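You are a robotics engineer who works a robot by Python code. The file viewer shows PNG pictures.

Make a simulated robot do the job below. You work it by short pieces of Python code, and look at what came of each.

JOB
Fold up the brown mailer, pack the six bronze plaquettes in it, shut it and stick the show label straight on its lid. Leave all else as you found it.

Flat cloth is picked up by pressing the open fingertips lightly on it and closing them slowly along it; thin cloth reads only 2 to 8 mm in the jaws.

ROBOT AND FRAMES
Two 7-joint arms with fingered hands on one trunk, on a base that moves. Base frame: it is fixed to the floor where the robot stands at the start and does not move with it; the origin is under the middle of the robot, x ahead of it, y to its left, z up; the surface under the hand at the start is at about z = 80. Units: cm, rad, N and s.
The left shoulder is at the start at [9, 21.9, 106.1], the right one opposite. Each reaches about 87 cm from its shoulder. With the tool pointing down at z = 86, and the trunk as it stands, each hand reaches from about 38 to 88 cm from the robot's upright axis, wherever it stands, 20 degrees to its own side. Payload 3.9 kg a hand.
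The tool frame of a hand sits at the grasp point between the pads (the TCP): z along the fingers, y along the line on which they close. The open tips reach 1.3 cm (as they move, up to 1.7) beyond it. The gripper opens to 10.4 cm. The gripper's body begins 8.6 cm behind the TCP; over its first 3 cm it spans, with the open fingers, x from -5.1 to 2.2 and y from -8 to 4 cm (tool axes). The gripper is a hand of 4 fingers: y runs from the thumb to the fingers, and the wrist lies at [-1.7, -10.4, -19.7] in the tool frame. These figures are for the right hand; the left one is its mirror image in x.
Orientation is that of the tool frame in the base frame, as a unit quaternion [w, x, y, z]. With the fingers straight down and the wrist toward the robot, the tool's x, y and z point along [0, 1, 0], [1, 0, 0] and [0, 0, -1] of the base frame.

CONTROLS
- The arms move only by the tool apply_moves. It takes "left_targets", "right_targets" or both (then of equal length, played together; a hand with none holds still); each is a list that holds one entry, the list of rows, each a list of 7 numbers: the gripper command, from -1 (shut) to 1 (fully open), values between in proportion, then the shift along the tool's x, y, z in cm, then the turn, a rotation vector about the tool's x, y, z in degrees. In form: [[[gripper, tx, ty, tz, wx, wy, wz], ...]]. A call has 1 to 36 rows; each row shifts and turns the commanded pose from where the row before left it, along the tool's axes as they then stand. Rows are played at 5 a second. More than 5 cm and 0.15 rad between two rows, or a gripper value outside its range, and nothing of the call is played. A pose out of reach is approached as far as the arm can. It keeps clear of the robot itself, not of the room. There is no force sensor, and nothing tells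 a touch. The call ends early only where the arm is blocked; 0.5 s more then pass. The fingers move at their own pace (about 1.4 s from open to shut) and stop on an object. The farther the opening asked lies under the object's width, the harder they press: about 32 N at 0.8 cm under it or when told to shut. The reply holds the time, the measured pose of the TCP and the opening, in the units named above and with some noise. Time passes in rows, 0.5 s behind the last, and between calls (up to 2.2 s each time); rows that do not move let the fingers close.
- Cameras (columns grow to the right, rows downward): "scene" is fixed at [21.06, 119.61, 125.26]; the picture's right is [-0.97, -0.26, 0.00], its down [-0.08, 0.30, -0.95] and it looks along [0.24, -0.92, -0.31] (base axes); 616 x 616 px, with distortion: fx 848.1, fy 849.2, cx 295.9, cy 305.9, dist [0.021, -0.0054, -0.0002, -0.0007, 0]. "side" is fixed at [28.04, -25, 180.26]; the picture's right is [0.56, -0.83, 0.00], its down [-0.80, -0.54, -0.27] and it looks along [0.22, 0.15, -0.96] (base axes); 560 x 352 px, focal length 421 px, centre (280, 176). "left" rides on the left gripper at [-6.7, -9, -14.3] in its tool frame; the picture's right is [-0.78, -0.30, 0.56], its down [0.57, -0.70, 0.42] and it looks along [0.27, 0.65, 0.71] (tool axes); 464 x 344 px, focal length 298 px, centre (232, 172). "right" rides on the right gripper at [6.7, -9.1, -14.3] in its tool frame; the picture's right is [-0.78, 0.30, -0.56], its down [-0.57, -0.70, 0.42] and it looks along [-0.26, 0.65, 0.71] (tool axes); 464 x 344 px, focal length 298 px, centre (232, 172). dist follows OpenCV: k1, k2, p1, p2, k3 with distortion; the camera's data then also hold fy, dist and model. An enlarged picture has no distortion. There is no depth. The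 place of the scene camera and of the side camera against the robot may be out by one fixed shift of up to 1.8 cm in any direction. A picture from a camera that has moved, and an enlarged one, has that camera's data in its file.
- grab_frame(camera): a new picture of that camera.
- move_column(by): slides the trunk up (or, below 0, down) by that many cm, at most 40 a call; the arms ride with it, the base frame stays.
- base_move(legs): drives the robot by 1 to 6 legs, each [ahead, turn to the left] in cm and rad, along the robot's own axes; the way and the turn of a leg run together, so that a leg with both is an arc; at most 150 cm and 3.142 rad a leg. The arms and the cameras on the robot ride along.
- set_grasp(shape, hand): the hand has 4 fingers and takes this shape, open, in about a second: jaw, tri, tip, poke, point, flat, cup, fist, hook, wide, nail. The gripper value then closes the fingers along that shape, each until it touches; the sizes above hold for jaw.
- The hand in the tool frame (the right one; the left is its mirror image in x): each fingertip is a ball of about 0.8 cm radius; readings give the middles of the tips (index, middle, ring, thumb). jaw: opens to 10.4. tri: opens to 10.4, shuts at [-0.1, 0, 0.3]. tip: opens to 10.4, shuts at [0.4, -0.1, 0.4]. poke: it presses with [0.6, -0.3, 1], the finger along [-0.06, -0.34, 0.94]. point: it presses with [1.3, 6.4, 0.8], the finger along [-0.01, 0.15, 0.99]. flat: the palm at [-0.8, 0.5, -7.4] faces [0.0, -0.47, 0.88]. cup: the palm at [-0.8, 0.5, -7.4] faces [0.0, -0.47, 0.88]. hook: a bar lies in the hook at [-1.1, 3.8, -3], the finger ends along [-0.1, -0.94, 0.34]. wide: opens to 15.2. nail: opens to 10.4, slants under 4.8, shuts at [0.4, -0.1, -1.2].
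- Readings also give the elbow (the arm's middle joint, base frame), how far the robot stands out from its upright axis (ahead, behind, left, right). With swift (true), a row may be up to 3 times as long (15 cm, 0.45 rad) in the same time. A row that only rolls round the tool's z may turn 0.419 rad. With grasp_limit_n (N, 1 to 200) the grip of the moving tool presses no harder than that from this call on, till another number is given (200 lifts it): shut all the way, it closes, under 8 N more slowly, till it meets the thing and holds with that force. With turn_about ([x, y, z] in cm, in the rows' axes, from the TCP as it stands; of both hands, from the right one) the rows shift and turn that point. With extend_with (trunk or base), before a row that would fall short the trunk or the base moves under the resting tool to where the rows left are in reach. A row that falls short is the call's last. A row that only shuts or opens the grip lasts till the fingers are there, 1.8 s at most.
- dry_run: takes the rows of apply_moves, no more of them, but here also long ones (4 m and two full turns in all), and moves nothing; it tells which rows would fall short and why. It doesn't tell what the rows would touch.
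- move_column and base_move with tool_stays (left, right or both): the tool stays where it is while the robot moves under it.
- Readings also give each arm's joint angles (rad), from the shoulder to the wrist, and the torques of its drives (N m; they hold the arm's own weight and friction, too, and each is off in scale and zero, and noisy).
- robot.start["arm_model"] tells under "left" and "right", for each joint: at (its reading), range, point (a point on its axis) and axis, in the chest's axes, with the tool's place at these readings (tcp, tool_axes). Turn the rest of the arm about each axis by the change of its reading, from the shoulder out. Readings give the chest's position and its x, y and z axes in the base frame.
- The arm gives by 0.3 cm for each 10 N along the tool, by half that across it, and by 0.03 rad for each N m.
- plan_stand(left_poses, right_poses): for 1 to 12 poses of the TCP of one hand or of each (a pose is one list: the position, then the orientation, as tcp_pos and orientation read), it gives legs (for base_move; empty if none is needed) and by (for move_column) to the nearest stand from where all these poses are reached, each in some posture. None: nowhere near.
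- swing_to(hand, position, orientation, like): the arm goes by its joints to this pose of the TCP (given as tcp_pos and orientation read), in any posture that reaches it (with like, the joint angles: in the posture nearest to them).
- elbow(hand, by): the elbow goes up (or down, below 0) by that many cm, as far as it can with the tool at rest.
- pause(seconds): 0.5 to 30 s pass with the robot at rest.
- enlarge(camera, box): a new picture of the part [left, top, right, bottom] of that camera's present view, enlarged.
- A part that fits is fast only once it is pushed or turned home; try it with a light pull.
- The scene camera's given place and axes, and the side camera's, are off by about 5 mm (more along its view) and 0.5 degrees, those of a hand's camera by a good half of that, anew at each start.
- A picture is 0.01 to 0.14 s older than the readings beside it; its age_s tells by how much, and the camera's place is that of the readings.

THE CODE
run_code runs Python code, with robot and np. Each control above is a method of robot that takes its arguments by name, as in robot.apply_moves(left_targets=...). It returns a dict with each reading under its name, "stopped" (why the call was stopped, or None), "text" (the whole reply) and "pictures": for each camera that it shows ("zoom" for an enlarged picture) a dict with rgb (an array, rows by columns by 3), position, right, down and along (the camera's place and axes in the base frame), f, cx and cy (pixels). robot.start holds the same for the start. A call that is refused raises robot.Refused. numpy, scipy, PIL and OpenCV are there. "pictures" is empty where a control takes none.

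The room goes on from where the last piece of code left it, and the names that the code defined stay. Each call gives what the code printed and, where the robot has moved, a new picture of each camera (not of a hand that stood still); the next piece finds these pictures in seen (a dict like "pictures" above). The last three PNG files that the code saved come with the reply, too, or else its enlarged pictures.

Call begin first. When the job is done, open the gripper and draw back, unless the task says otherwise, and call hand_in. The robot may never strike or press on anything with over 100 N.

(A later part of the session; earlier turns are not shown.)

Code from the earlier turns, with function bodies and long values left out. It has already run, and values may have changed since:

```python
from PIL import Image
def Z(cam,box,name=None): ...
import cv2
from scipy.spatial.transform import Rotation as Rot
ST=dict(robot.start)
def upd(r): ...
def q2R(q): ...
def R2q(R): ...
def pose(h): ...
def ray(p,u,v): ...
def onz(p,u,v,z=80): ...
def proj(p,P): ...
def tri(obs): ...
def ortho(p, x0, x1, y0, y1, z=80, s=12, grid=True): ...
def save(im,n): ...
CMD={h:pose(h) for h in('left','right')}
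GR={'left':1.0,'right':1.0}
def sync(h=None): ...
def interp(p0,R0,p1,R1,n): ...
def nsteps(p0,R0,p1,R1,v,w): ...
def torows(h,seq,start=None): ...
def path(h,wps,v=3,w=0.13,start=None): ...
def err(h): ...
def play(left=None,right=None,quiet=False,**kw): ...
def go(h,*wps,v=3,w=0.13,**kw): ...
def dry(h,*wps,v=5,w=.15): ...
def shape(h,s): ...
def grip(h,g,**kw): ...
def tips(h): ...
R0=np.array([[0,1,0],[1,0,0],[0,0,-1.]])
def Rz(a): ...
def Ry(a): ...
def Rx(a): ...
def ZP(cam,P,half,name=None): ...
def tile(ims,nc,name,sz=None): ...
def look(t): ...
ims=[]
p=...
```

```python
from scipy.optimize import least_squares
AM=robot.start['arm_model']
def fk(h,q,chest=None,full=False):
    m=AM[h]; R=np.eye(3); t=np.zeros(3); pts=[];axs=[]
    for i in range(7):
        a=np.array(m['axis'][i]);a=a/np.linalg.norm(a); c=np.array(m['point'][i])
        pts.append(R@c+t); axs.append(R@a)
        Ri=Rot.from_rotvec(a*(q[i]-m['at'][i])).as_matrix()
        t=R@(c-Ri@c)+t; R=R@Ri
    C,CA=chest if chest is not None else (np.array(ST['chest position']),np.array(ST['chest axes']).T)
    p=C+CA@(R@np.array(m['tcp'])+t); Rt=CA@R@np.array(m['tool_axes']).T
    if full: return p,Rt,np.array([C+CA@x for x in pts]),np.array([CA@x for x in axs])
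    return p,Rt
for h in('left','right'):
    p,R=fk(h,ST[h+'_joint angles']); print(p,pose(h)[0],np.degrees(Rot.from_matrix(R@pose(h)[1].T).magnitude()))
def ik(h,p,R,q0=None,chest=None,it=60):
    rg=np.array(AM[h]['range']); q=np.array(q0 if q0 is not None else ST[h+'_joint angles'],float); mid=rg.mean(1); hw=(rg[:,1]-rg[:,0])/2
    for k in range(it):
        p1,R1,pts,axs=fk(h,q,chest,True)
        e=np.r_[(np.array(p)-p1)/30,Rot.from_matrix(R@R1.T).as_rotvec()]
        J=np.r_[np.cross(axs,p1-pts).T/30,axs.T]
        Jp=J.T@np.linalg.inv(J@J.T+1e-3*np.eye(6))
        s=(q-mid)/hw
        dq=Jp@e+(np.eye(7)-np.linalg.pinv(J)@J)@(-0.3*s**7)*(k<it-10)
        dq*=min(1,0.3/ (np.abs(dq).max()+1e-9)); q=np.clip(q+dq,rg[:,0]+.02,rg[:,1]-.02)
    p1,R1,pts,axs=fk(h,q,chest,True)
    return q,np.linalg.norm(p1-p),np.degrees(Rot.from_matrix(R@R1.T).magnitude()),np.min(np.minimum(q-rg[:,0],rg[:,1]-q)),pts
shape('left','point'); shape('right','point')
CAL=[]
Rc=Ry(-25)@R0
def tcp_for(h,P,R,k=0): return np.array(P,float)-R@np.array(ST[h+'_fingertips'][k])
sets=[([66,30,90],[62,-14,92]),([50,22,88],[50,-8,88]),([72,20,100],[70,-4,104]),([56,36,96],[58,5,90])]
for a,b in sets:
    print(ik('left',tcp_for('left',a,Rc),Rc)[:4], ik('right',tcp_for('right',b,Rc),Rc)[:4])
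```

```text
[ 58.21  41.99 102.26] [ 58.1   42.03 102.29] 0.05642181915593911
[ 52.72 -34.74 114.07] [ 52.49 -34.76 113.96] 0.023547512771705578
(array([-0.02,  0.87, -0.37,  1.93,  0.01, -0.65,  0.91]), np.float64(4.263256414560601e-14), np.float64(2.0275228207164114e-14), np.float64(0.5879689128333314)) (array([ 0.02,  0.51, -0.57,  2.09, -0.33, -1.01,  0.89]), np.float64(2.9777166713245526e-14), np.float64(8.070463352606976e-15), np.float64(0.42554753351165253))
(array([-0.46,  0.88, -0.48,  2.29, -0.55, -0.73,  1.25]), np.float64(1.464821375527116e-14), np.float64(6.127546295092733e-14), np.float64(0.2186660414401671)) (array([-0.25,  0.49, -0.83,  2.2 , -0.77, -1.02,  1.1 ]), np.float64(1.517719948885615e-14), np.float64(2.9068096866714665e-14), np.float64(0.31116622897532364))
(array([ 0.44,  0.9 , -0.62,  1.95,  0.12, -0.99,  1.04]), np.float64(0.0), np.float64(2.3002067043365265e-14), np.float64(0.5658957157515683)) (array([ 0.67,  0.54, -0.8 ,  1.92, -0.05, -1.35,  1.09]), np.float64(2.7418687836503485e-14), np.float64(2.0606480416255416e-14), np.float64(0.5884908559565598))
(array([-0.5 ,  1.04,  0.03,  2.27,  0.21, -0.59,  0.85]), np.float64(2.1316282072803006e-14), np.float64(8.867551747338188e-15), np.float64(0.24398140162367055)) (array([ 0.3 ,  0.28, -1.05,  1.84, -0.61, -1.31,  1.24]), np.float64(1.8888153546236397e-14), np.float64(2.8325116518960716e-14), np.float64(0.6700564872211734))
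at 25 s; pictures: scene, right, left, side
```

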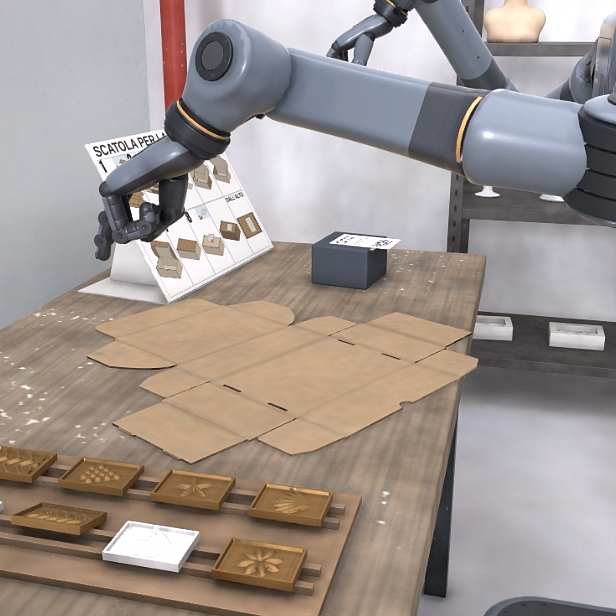

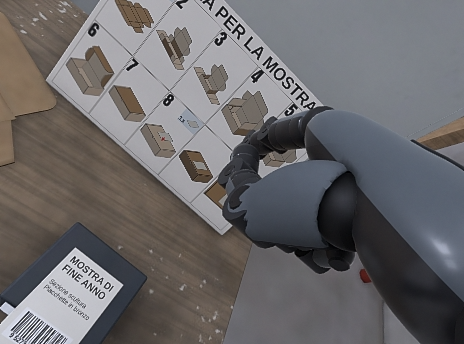

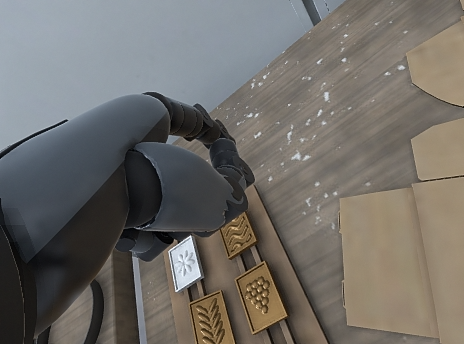

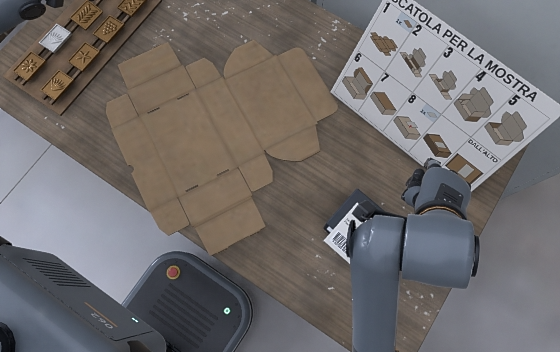

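```python
sync()
go('right',([55,-16,108],Rc),quiet=True)
ims={'scene':[],'side':[]}
for a,b in sets:
    play(left=path('left',[(tcp_for('left',a,Rc),Rc)],4),right=path('right',[(tcp_for('right',b,Rc),Rc)],4))
    upd(robot.pause(seconds=0.5))
    for h in('left','right'):
        P=tips(h)[0]
        for cam,half in(('scene',50),('side',46)):
            p=ZP(cam,P,half); u,v=proj(p,P)[0]; im=p['rgb'].copy()
            x0=int(np.clip(u-150,0,im.shape[1]-300)); y0=int(np.clip(v-150,0,im.shape[0]-300))
            cv2.circle(im,(int(u),int(v)),2,(255,0,0),-1)
            ims[cam].append(im[y0:y0+300,x0:x0+300]); CAL.append((cam,p,P,x0,y0))
tile(ims['scene'],4,'a.png'); tile(ims['side'],4,'b.png')
```

```text
left tcp [60.13 31.17 87.36] err [-0.16 -0.16  0.03] [-0.24 -0.08 -0.05] w 9.58 j [-0.02  0.83 -0.35  1.92  0.02 -0.65  0.87]
right tcp [ 56.4  -15.13  89.49] err [0.13 0.07 0.05] [-0.3   0.01 -0.15] w 9.57 j [ 0.13  0.7  -0.7   2.09 -0.3  -1.04  1.1 ]
left tcp [44.06 23.27 85.21] err [-0.23 -0.06 -0.12] [-0.24 -0.08 -0.05] w 9.58 j [-0.54  0.64 -0.4   2.31 -0.47 -0.68  0.95]
right tcp [44.47 -9.23 85.37] err [ 0.2  -0.03 -0.07] [-0.3   0.01 -0.15] w 9.57 j [-0.12  0.64 -0.92  2.21 -0.72 -1.12  1.24]
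left tcp [66.28 21.19 97.15] err [-0.01 -0.14 -0.18] [-0.24 -0.08 -0.05] w 9.58 j [ 0.34  0.65 -0.43  1.93  0.06 -1.03  0.78]
right tcp [ 64.43  -5.23 101.58] err [ 0.16 -0.03  0.14] [-0.24 -0.08 -0.05] w 9.57 j [ 0.58  0.37 -0.67  1.89 -0.16 -1.35  0.91]
left tcp [50.21 37.44 93.29] err [-0.08  0.11 -0.04] [-0.32 -0.16 -0.07] w 9.58 j [-0.47  0.92  0.06  2.28  0.29 -0.64  0.66]
right tcp [52.58  3.8  87.42] err [ 0.31  0.   -0.02] [-0.16 -0.16 -0.04] w 9.57 j [ 0.31  0.26 -1.04  1.83 -0.61 -1.31  1.23]
at 37 s; pictures: scene, right, left, side, a.png, b.png
```

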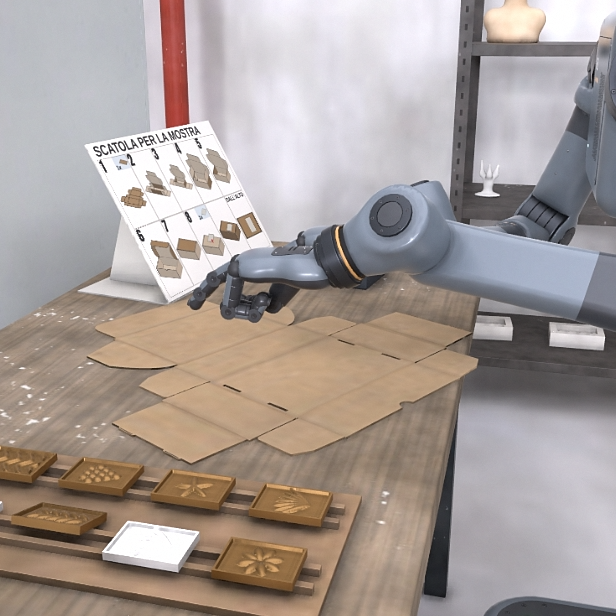

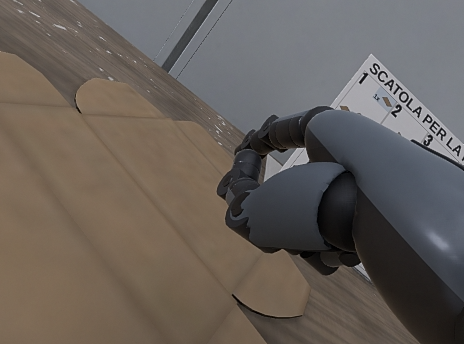

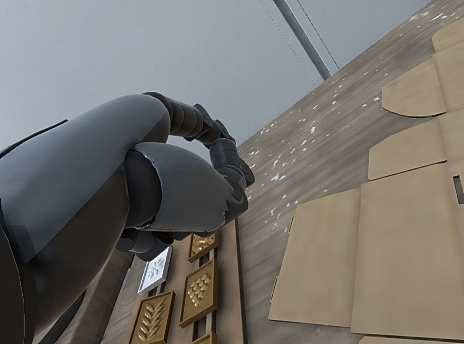

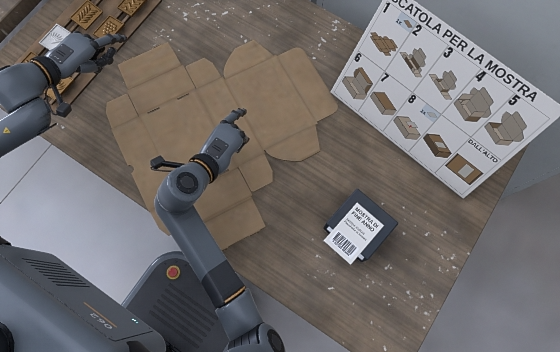

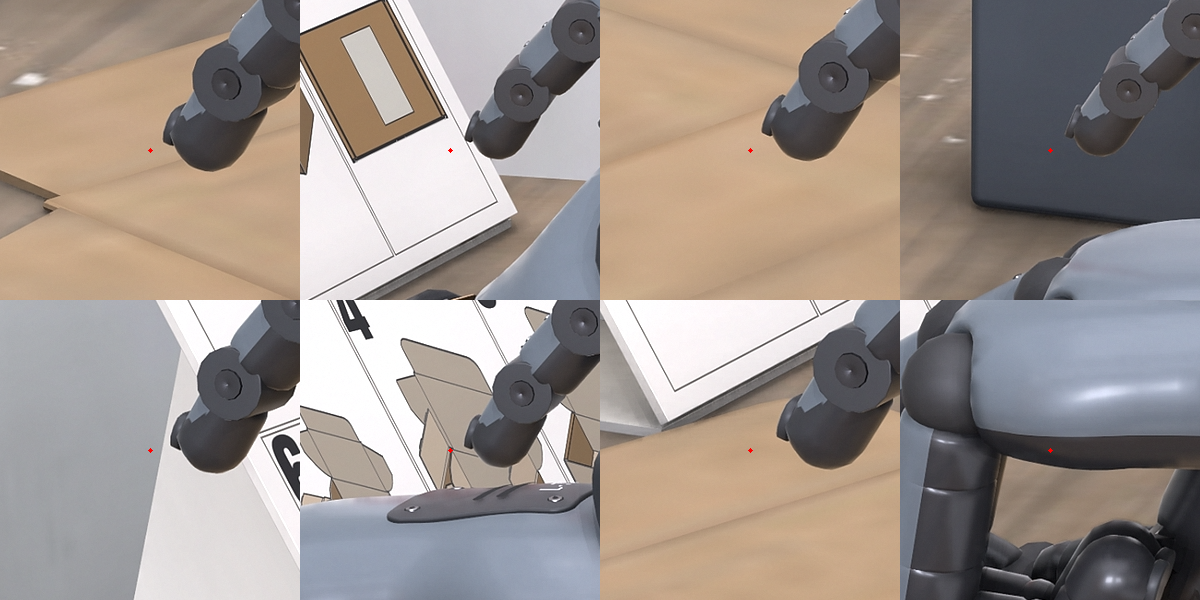

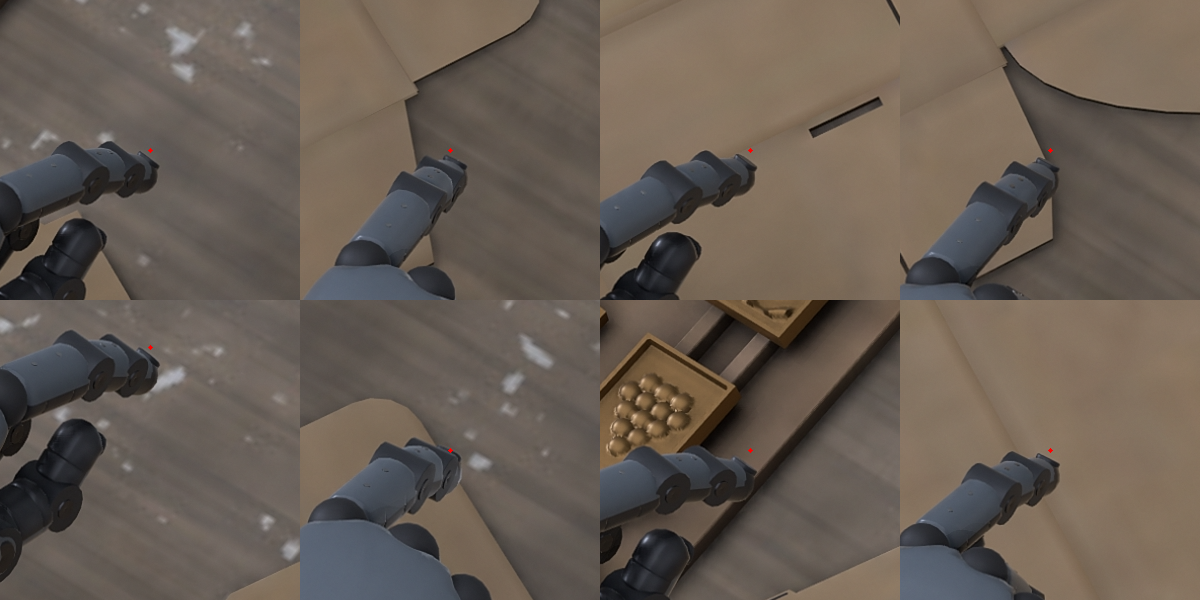

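```python
obs={'scene':[(211,135),(198,133),(206,126),(200,130),(214,137),(200,140),(225,130),None],
     'side':[(138,175),(147,175),(136,176),(140,177),(136,74),(138,167),(134,180),(140,173)]}
def corr(p,x):
    q=dict(p); R=Rot.from_rotvec(np.radians(x[3:6])).as_matrix()
    q['position']=np.array(p['position'])+x[:3]
    for k in('right','down','along'): q[k]=R@np.array(p[k])
    return q
CX={}
for cam in obs:
    L=[c for c in CAL if c[0]==cam]
    def res(x):
        r=[]
        for c,o in zip(L,obs[cam]):
            if o: r+=list((proj(corr(c[1],x),c[2])[0]-np.array(o)-[c[3],c[4]])/3)
        return np.r_[r,x[:3]/1.2,x[3:]/0.4]
    s=least_squares(res,np.zeros(6)); CX[cam]=s.x; print(cam,s.x,(res(s.x)[:-6]*3).round(0))
_Z=Z
def Z(cam,box,name=None):
    p=_Z(cam,[int(b) for b in box],name); return corr(p,CX[cam]) if cam in CX else p
def G(cam):
    p=robot.grab_frame(camera=cam)['pictures'][cam]; return corr(p,CX[cam]) if cam in CX else p
BASE={c:corr(robot.start['pictures'][c],CX[c]) for c in CX}
def ZP(cam,P,half,name=None):
    p0=BASE[cam] if cam in BASE else G(cam)
    H,W=p0['rgb'].shape[:2]; u,v=proj(p0,P)[0]; hh=half*H/W
    u=np.clip(u,half,W-half); v=np.clip(v,hh,H-hh)
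    return Z(cam,[u-half,v-hh,u+half,v+hh],name)
play(left=path('left',[([52,48,112],R0)],4),right=path('right',[([50,-30,112],R0)],4))
def mosaic(cam,x0,x1,y0,y1,z=80.2,s=14,step=20,half=70,grid=True):
    H=int((x1-x0)*s);W=int((y1-y0)*s); out=np.zeros((H,W,3),np.uint8)
    nx=int(np.ceil((x1-x0)/step));ny=int(np.ceil((y1-y0)/step))
    for i in range(nx):
        for j in range(ny):
            r0,r1=H*i//nx,H*(i+1)//nx; c0,c1=W*j//ny,W*(j+1)//ny
            p=ZP(cam,[x1-(r0+r1)/2/s,y1-(c0+c1)/2/s,z],half)
            out[r0:r1,c0:c1]=ortho(p,x0,x1,y0,y1,z,s,False)[r0:r1,c0:c1]
    if grid:
        for x in range(int(np.ceil(x0/5))*5,int(x1)+1,5):
            r=int((x1-x)*s); cv2.putText(out,str(x),(2,r+4),0,.4,(255,255,0),1)
            for y in range(int(np.ceil(y0/5))*5,int(y1)+1,5):
                cv2.drawMarker(out,(int((y1-y)*s),r),(0,255,255),0,5,1)
        for y in range(int(np.ceil(y0/5))*5,int(y1)+1,5): cv2.putText(out,str(y),(int((y1-y)*s)-8,12),0,.4,(255,255,0),1)
    return out
save(mosaic('side',20,90,-20,50,s=16,step=18,half=85),'a.png')
save(mosaic('scene',20,90,-20,50,s=16,step=18,half=110),'b.png')
```

```text
scene [ 0.64  0.87  0.04  0.21 -0.24  0.1 ] [ 6. -3. -1.  1.  4.  3. -2.  2. -2.  0.  0. -2. -6.  1.]
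side [ 0.65 -0.25 -0.72  0.48 -0.24 -0.27] [-1.  1. -4. -2.  2.  1.  3. -1. -0. -3.  1.  4. -0. -2.  0.  2.]
left tcp [ 51.79  47.91 111.89] err [-0.21 -0.09 -0.11] [ 0.08 -0.41 -0.32] w 9.58 j [-0.28  1.62  0.54  1.93  1.52 -1.18  0.33]
right tcp [ 50.3  -30.09 112.06] err [ 0.3  -0.09  0.06] [-0.   -0.16  0.16] w 9.57 j [ 0.43  0.84  0.12  2.32  0.87 -1.94  0.59]
at 40 s; pictures: scene, right, left, side, a.png, b.png
```

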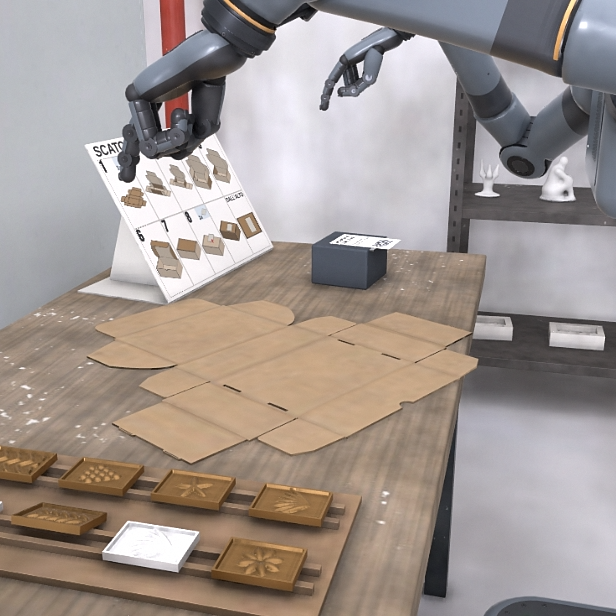

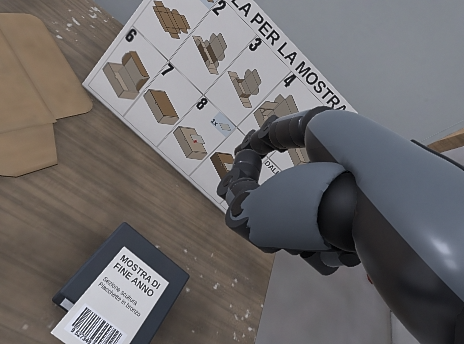

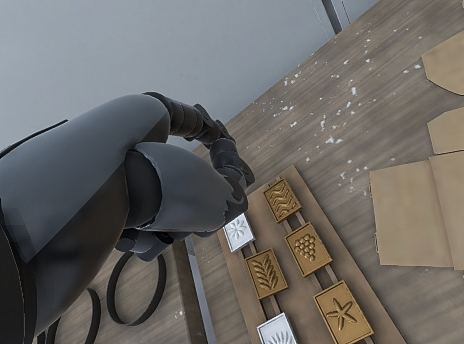

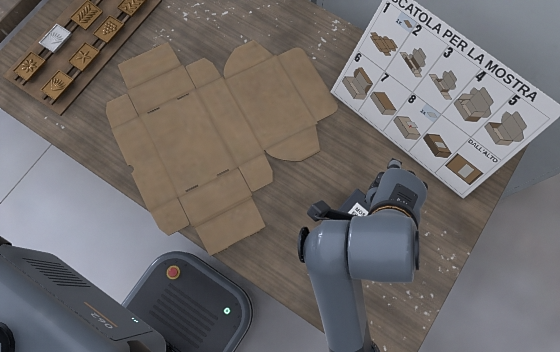

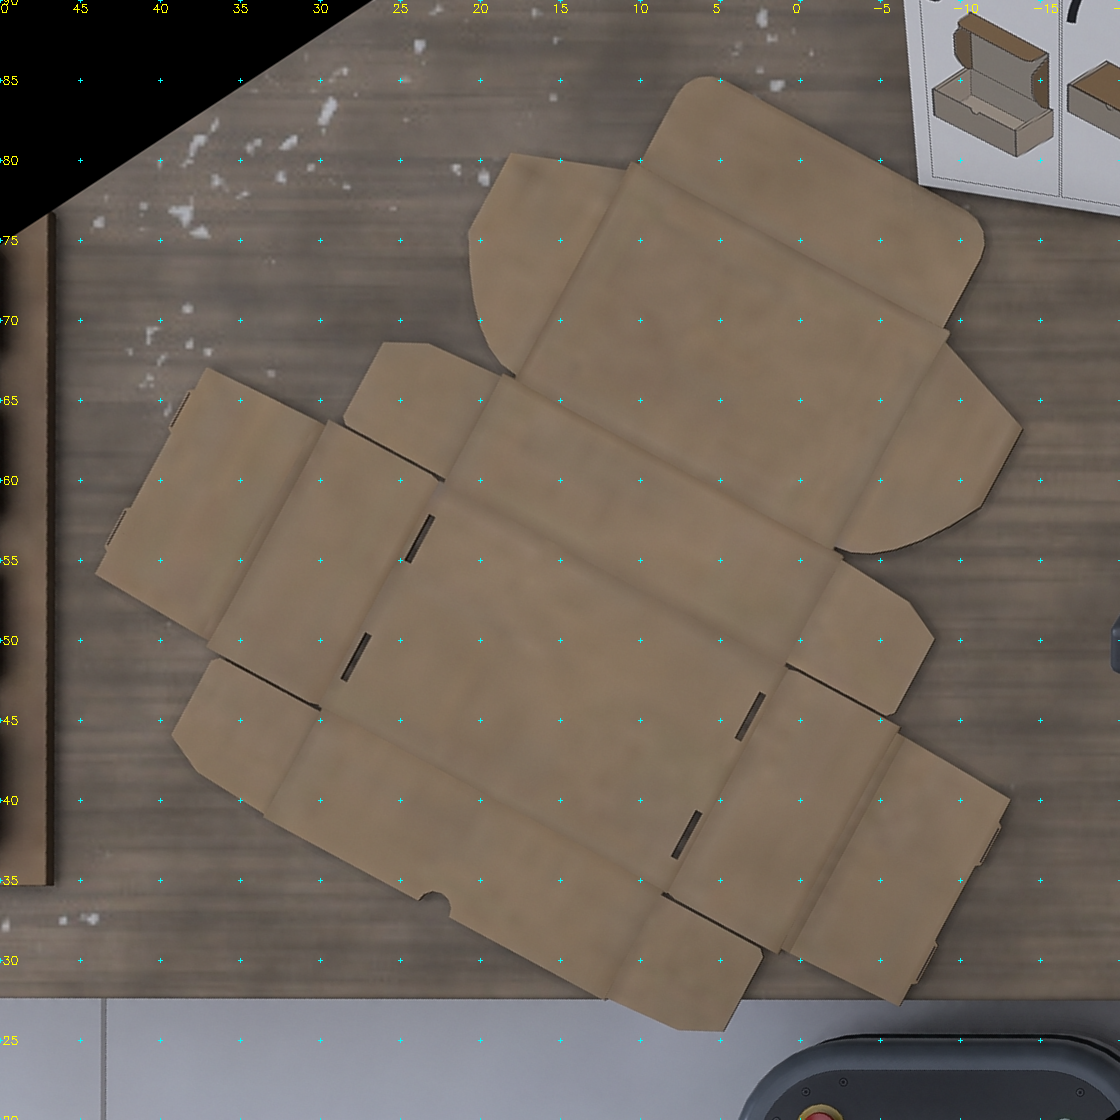

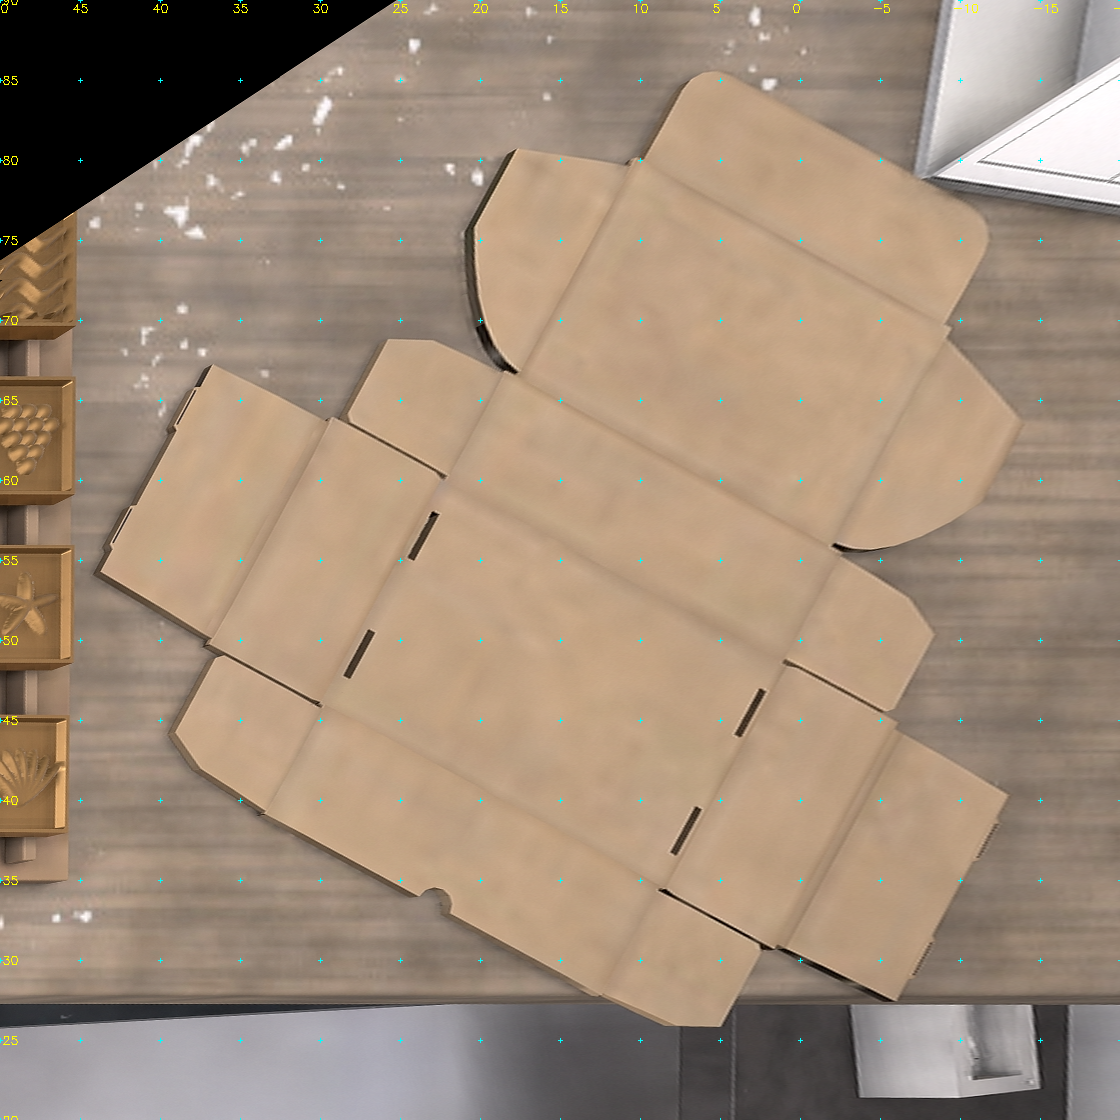

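```python
BOX=dict(c=np.array([47.08,15.42,80.0]),yaw=-28.2)
def B(u,v,z=0): return BOX['c']+Rz(BOX['yaw'])@np.array([u,v,z],float)
def toB(P): return (np.array(P)-BOX['c'])@Rz(BOX['yaw'])
def inbox(p):
    q=dict(p); q['position']=toB(p['position'])
    for k in('right','down','along'): q[k]=np.array(p[k])@Rz(BOX['yaw'])
    return q
def bmosaic(cam,x0,x1,y0,y1,z=0.2,s=20,step=18,half=85,g=5):
    H=int((x1-x0)*s);W=int((y1-y0)*s); out=np.zeros((H,W,3),np.uint8)
    nx=int(np.ceil((x1-x0)/step));ny=int(np.ceil((y1-y0)/step))
    for i in range(nx):
        for j in range(ny):
            r0,r1=H*i//nx,H*(i+1)//nx; c0,c1=W*j//ny,W*(j+1)//ny
            p=inbox(ZP(cam,B(x1-(r0+r1)/2/s,y1-(c0+c1)/2/s,z),half))
            out[r0:r1,c0:c1]=ortho(p,x0,x1,y0,y1,z,s,False)[r0:r1,c0:c1]
    for x in range(int(np.ceil(x0/g))*g,int(x1)+1,g):
        r=int((x1-x)*s); cv2.putText(out,str(x),(2,r+4),0,.4,(255,255,0),1)
        for y in range(int(np.ceil(y0/g))*g,int(y1)+1,g):
            cv2.drawMarker(out,(int((y1-y)*s),r),(0,255,255),0,5,1)
    for y in range(int(np.ceil(y0/g))*g,int(y1)+1,g): cv2.putText(out,str(y),(int((y1-y)*s)-8,12),0,.4,(255,255,0),1)
    return out
im=bmosaic('side',-20,40,-30,30)
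save(np.clip((im.astype(float)-60)*2.2,0,255).astype(np.uint8),'a.png')
Z('scene',[300,205,410,315],'b.png')
Z('scene',[95,390,215,510],'c.png')
```

```text
at 40 s; pictures: a.png, b.png, c.png
```

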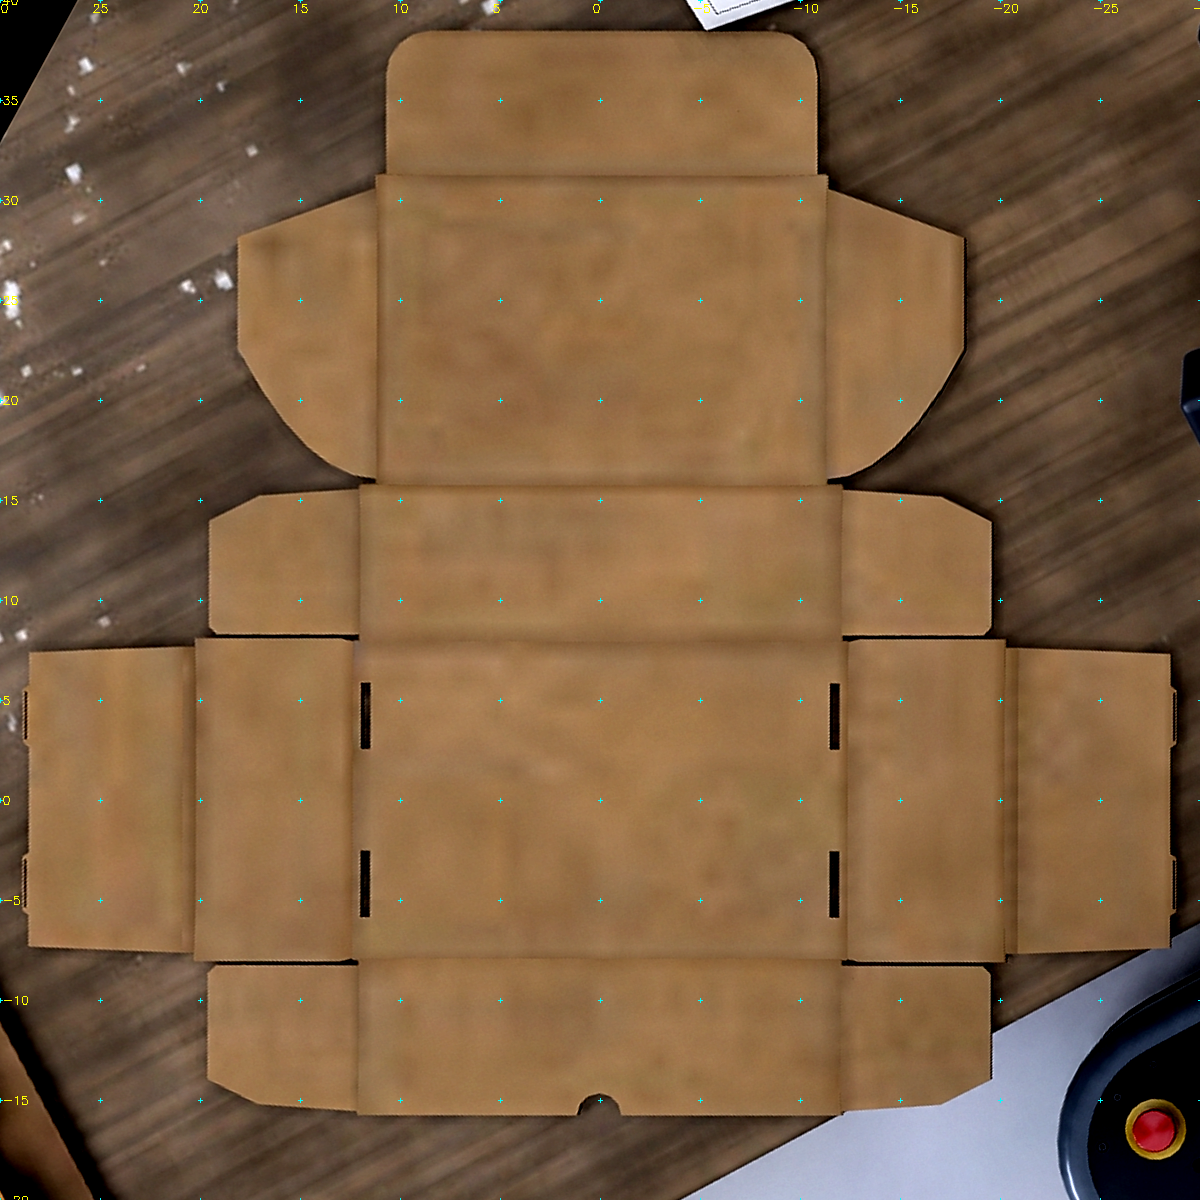

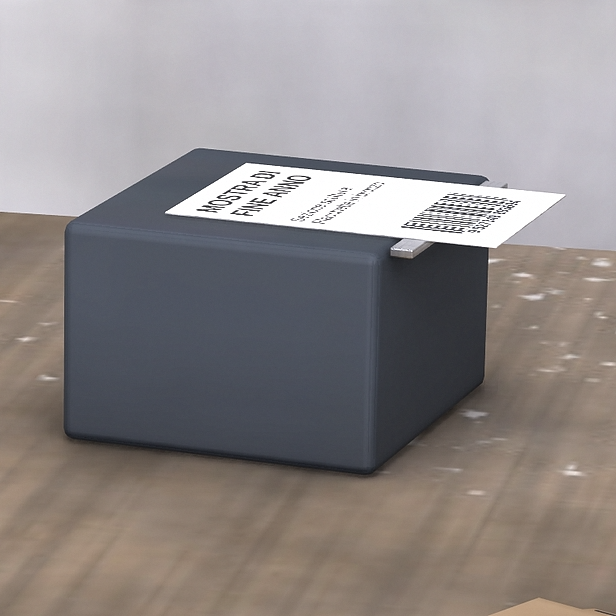

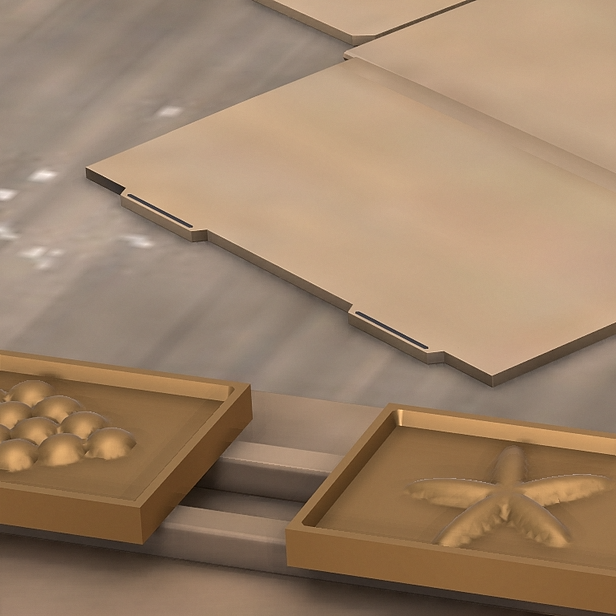

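```python
r=upd(robot.base_move(legs=[[0,-0.6],[-17.7,0],[0,0.6]])); sync()
print(r['text'])
```

```text
time: 45.5
left_tcp_pos: [37.93, 57.12, 111.85]
left_orientation: [0.0, 0.712, 0.702, 0.001]
left_width: 9.58
left_shape: point
left_fingertips: [[-1.33, 6.3, -0.01], [1.08, -0.78, -5.52], [3.03, -1.0, -6.07], [-1.73, 2.98, -2.75]]
left_joint angles: [-0.278, 1.62, 0.532, 1.93, 1.518, -1.182, 0.33]
left_joint torques: [7.83, 11.62, 11.1, -0.44, -1.01, 0.51, 0.02]
left_elbow: [-6.74, 60.8, 122.26]
right_tcp_pos: [35.5, -20.82, 111.93]
right_orientation: [0.0, 0.709, 0.705, 0.001]
right_width: 9.57
right_shape: point
right_fingertips: [[1.2, 6.28, 0.1], [-1.09, -0.76, -5.61], [-3.02, -0.89, -6.15], [1.95, 2.99, -2.68]]
right_joint angles: [0.428, 0.84, 0.122, 2.32, 0.869, -1.939, 0.59]
right_joint torques: [10.16, 6.09, 3.95, 4.42, -0.95, 0.45, 0.07]
right_elbow: [5.95, -33.39, 104.08]
trunk travel left (down, up): [-65.0, 29.0]
robot x, y, heading: [-14.08, 9.65, -0.012]
stands out: [59.1, 23.8, 57.5, 51.0]
chest position: [-14.34, 9.92, 119.71]
chest axes: [[0.9999, -0.0102, -0.0002], [0.0102, 0.9999, 0.0001], [0.0002, -0.0001, 1.0]]
at 45 s; pictures: scene, right, left, side
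```

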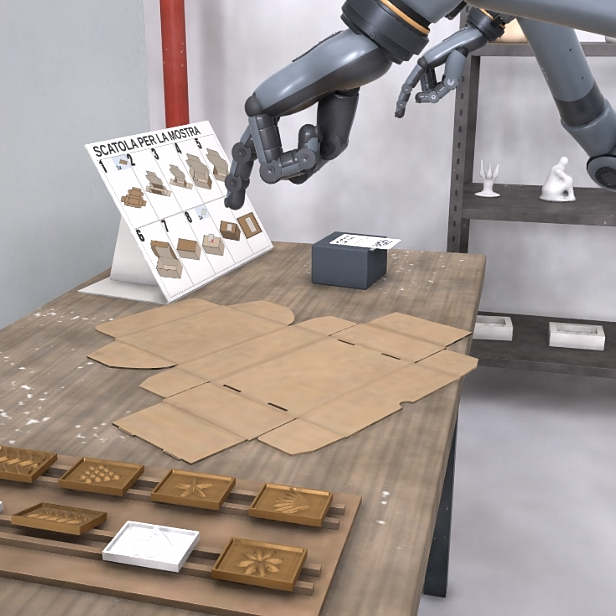

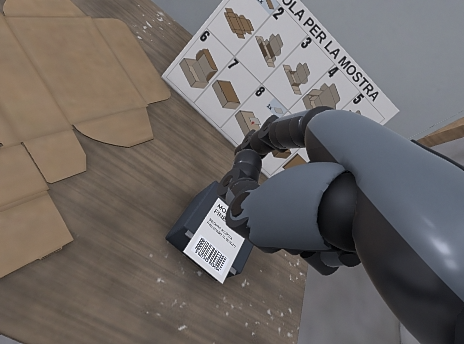

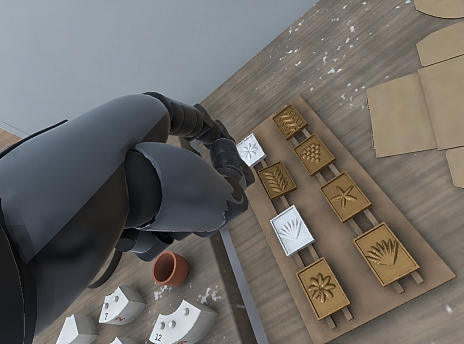

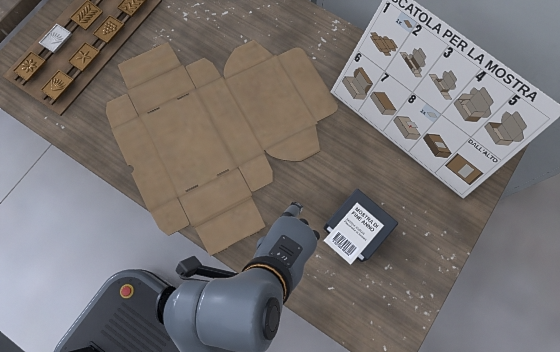

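```python
TIP={'point':np.array([1.27,6.3,0.05])}
def tipv(h,k=0,n=1):
    return np.array(ST[h+'_fingertips'][k],float)
def mir(h,v): 
    v=np.array(v,float)
    if h=='left': v[0]*=-1
    return v
def T(h,P,R,off): return np.array(P,float)-R@mir(h,off)
PT=TIP['point']
RL=Rz(-15)@R0; RR=Rz(15)@R0
play(left=path('left',[(T('left',B(0,16,8),RL,PT),RL)],4),right=path('right',[(T('right',B(0,-16,8),RR,PT),RR)],4))
for z in [3,2,1.6,1.3,1.1,0.9,0.7]:
    play(left=path('left',[(T('left',B(0,16,z),RL,PT),RL)],1.5),right=path('right',[(T('right',B(0,-16,z),RR,PT),RR)],1.5),quiet=True)
    print(z,*[ (toB(tips(h)[0]),err(h)[0],np.array(ST[h+'_fingertips'][0]),np.array(ST[h+'_joint torques'])) for h in('left','right')],sep='\n   ')
```

```text
left tcp [49.25 32.61 88.03] err [ 0.37  0.23 -0.02] [ 0.07 -0.09  0.14] w 9.58 j [ 0.55  0.98 -0.7   1.8   0.77 -1.01  0.57]
right tcp [33.63 -1.49 87.97] err [-0.13  0.05 -0.08] [-0.23 -0.11  0.11] w 9.57 j [ 0.22  0.72 -0.7   2.28  0.27 -1.38  0.75]
3
   (array([ 0.16, 16.01,  3.15]), array([ 0.16, -0.02,  0.08]), array([-1.33,  6.3 , -0.01]), array([14.16,  7.16, 10.25,  5.53, -1.17,  0.62,  0.03]))
   (array([ -0.19, -16.02,   2.84]), array([-0.17,  0.14, -0.11]), array([1.2 , 6.28, 0.1 ]), array([ 7.18,  2.3 ,  4.18, 10.77, -1.19,  0.37,  0.02]))
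2
   (array([-0.1 , 16.17,  2.12]), array([0.01, 0.24, 0.05]), array([-1.33,  6.3 , -0.01]), array([14.51,  7.62,  9.82,  4.92, -1.16,  0.5 , -0.03]))
   (array([ -0.08, -15.96,   1.98]), array([-0.04,  0.14,  0.03]), array([1.2 , 6.28, 0.1 ]), array([ 7.95,  1.58,  4.17, 10.1 , -1.13,  0.34, -0.01]))
1.6
   (array([ 0.11, 16.17,  1.81]), array([0.19, 0.15, 0.14]), array([-1.33,  6.3 , -0.01]), array([14.72,  6.33,  9.84,  4.3 , -1.18,  0.51,  0.07]))
   (array([ -0.23, -16.04,   1.57]), array([-0.21,  0.14,  0.02]), array([1.2 , 6.28, 0.1 ]), array([ 7.34,  1.59,  4.08, 10.46, -1.21,  0.42,  0.02]))
1.3
   (array([ 0.08, 16.02,  1.6 ]), array([0.09, 0.02, 0.23]), array([-1.33,  6.3 , -0.01]), array([13.66,  7.44, 10.29,  4.91, -1.27,  0.53,  0.08]))
   (array([ -0.08, -15.97,   1.18]), array([-0.05,  0.13, -0.07]), array([1.2 , 6.28, 0.1 ]), array([ 7.63,  1.86,  4.14, 10.68, -1.19,  0.4 ,  0.02]))
1.1
   (array([ 0.11, 16.16,  1.29]), array([0.19, 0.13, 0.14]), array([-1.33,  6.3 , -0.01]), array([13.51,  6.55,  9.94,  4.96, -1.17,  0.61,  0.04]))
   (array([ -0.02, -15.89,   0.99]), array([ 0.04,  0.17, -0.06]), array([1.2 , 6.28, 0.1 ]), array([ 7.16,  1.56,  4.05, 10.43, -1.24,  0.47,  0.03]))
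0.9
   (array([ 0.13, 16.2 ,  1.16]), array([0.22, 0.16, 0.21]), array([-1.33,  6.3 , -0.01]), array([13.79,  6.11,  9.92,  4.7 , -1.23,  0.6 , -0.05]))
   (array([ -0.1 , -15.86,   1.03]), array([-0.01,  0.23,  0.18]), array([1.2 , 6.28, 0.1 ]), array([ 7.11,  1.63,  4.02, 10.3 , -1.2 ,  0.43,  0.01]))
0.7
   (array([ 0.  , 16.22,  1.  ]), array([0.12, 0.24, 0.23]), array([-1.33,  6.3 , -0.01]), array([13.03,  6.25,  9.84,  4.97, -1.02,  0.5 ,  0.08]))
   (array([ -0.09, -15.77,   1.01]), array([0.09, 0.21, 0.14]), array([ 1.31,  6.26, -0.09]), array([ 6.61,  2.66,  3.96,  9.44, -1.15,  0.26, -0.02]))
at 55 s; pictures: scene, right, left, side
```

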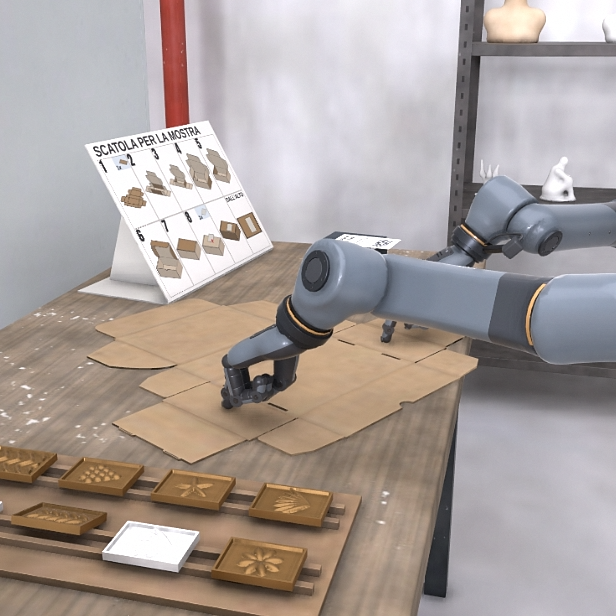

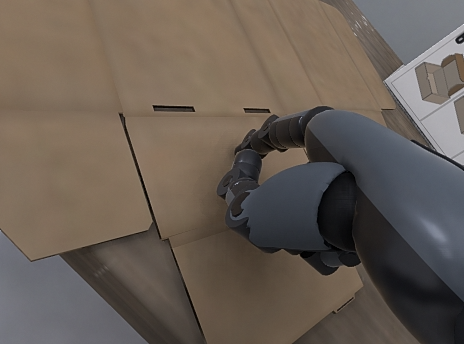

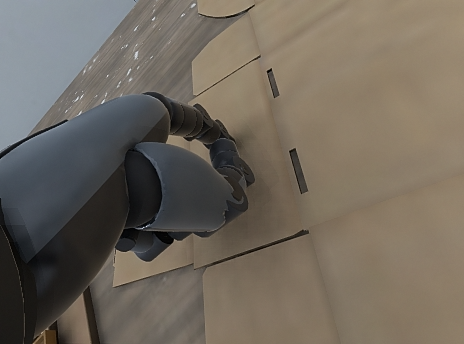

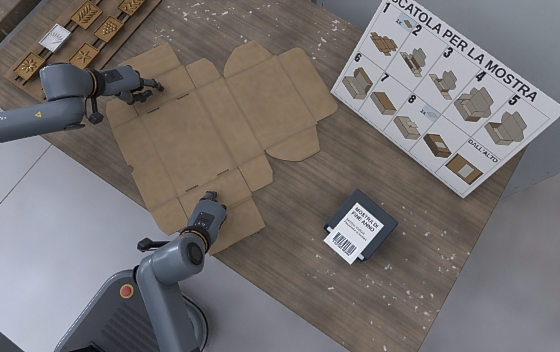

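```python
def dragseq(c1,yaw1,pts,Rs,z,n):
    c0=BOX['c'].copy();y0=BOX['yaw']; S={h:[] for h in pts}
    for i in range(n+1):
        f=i/n; c=c0+(np.array(c1)-c0)*f; y=y0+(yaw1-y0)*f
        for h in pts:
            S[h].append((T(h,c+Rz(y)@np.array([*pts[h],z]),Rs[h],PT),Rs[h],GR[h]))
    return S
S=dragseq([40.5,10,80],0,{'left':(0,16),'right':(0,-16)},{'left':RL,'right':RR},0.45,24)
play(**S)
print(ST['left_fingertips'][0],ST['right_fingertips'][0])
play(left=path('left',[(CMD['left'][0]+[0,0,2],None),(CMD['left'][0]+[-5,12,14],None)],3),right=path('right',[(CMD['right'][0]+[0,0,2],None),(CMD['right'][0]+[-8,-14,16],None)],3))
BOX=dict(c=np.array([40.5,10,80.0]),yaw=0)
save(bmosaic('side',-20,42,-32,32,s=14),'a.png')
```

```text
left tcp [34.87 28.72 80.86] err [ 0.13 -0.14  0.36] [-0.08 -0.64  0.46] w 9.58 j [ 0.12  1.02 -0.73  2.16  0.33 -0.97  0.83]
right tcp [34.67 -8.74 80.77] err [-0.07  0.12  0.27] [ 0.31 -0.53  0.27] w 0.01 j [ 0.06  0.85 -0.62  2.14  0.31 -1.05  0.66]
[-1.27, 6.26, -0.02] [1.34, 6.33, 0.04]
left tcp [29.97 41.   94.54] err [0.23 0.14 0.04] [ 0.07 -0.09  0.21] w 0.01 j [-0.62  1.54  0.28  2.45  0.96 -0.8   0.65]
right tcp [ 26.68 -22.7   96.73] err [-0.06  0.16  0.23] [-0.11  0.23  0.27] w 0.01 j [-1.09  1.57  0.76  2.51  1.08 -0.71  0.6 ]
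at 63 s; pictures: scene, right, left, side, a.png
```

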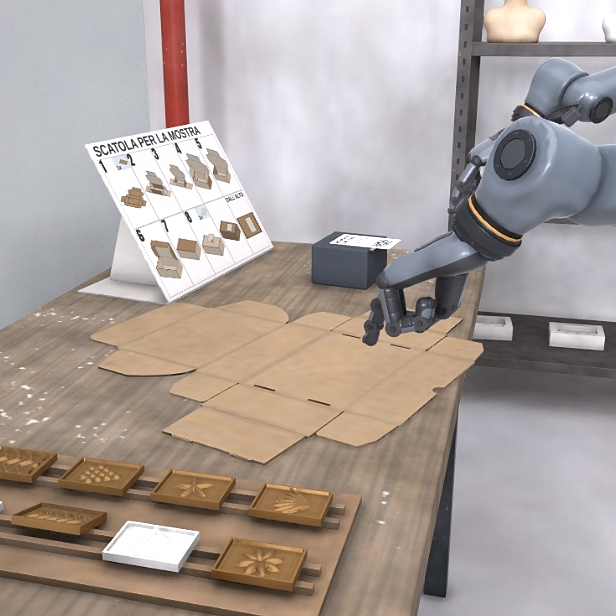

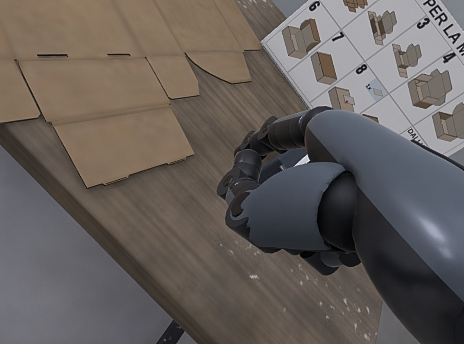

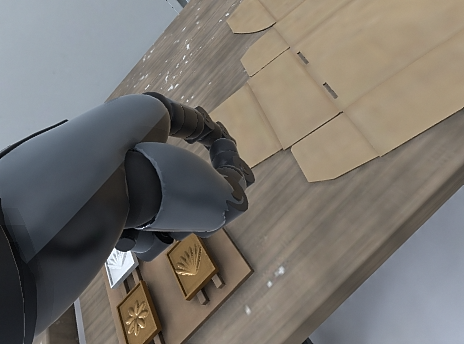

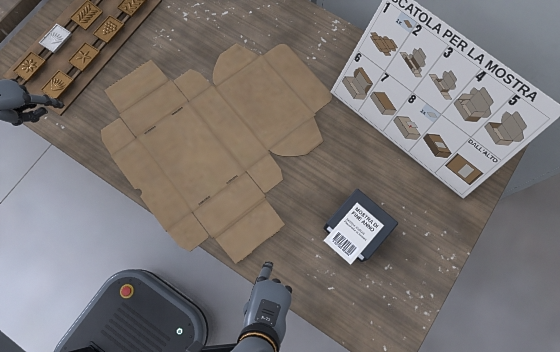

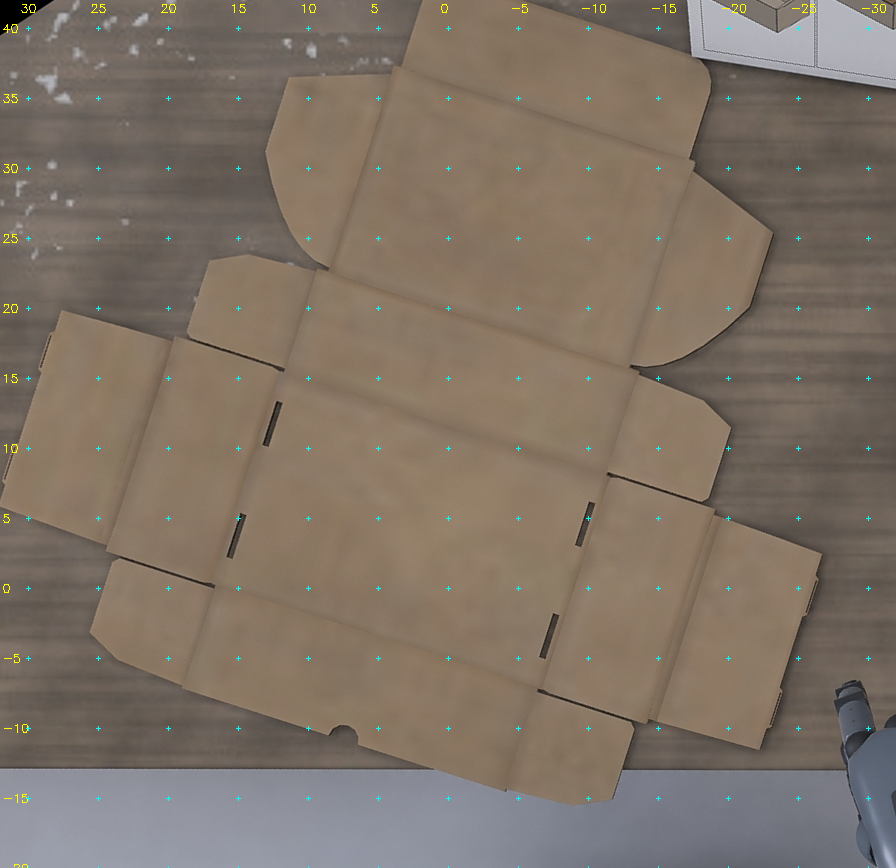

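```python
a=robot.start['pictures']['scene']['rgb'][110:320,70:290].astype(float); b=G('scene')['rgb'][110:320,70:290].astype(float)
print('card shift px',cv2.phaseCorrelate(a.mean(2)[:170],b.mean(2)[:170]))
BOX=dict(c=np.array([44.4,12.7,80.0]),yaw=-17.1)
play(left=path('left',[(T('left',B(0,16,4),RL,PT),RL)],4),right=path('right',[(T('right',B(0,-16,4),RR,PT),RR)],4))
pts={'left':(0,16),'right':(0,-16)};Rs={'left':RL,'right':RR}
S0=dragseq(BOX['c'],BOX['yaw'],pts,Rs,0.55,2)
S1=dragseq([41.5,13.2,80],-15,pts,Rs,0.55,6)
BOX=dict(c=np.array([41.5,13.2,80.0]),yaw=-15)
S2=dragseq([40.5,10,80],0,pts,Rs,0.55,14)
play(**{h:S0[h]+S1[h]+S2[h] for h in pts})
play(left=path('left',[(CMD['left'][0]+[0,0,2],None),(CMD['left'][0]+[0,12,14],None)],3),right=path('right',[(CMD['right'][0]+[0,0,2],None),(CMD['right'][0]+[0,-14,20],None)],3))
BOX=dict(c=np.array([40.5,10,80.0]),yaw=0)
save(bmosaic('side',-20,42,-32,32,s=14),'a.png')
```

```text
card shift px ((0.5209047397200379, 0.03699283420893096), 0.6930517341328711)
left tcp [43.42 30.97 84.01] err [ 0.07  0.12 -0.04] [ 0.07 -0.09  0.3 ] w 0.01 j [ 0.39  1.03 -0.74  1.96  0.6  -0.96  0.71]
right tcp [32.69 -8.42 86.49] err [-1.25 -2.97  2.44] [-0.05 -0.25 -0.05] w 0.01 j [-1.17  2.55  0.51  2.18  0.1  -0.47  2.12]
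left tcp [43.51 31.1  80.79] err [8.77 2.24 0.19] [-0.18 -0.71  0.14] w 0.01 j [ 0.36  0.98 -0.77  1.88  0.53 -0.89  0.71]
right tcp [32.58 -8.51 86.56] err [-2.16  0.35  5.96] [-0.05 -0.25 -0.05] w 0.01 j [-1.17  2.55  0.51  2.19  0.1  -0.47  2.12]
left tcp [43.21 42.86 94.78] err [8.47 2.   0.18] [-0.02 -0.16  0.14] w 9.56 j [ 0.33  1.42 -0.46  2.03  1.11 -0.9   0.47]
right tcp [ 32.38 -22.57 106.53] err [-2.36  0.29  5.93] [-0.07 -0.09 -0.05] w 0.01 j [ 0.33  2.4  -0.4   2.41  1.92 -0.41  0.4 ]
at 71 s; pictures: scene, right, left, side, a.png
```

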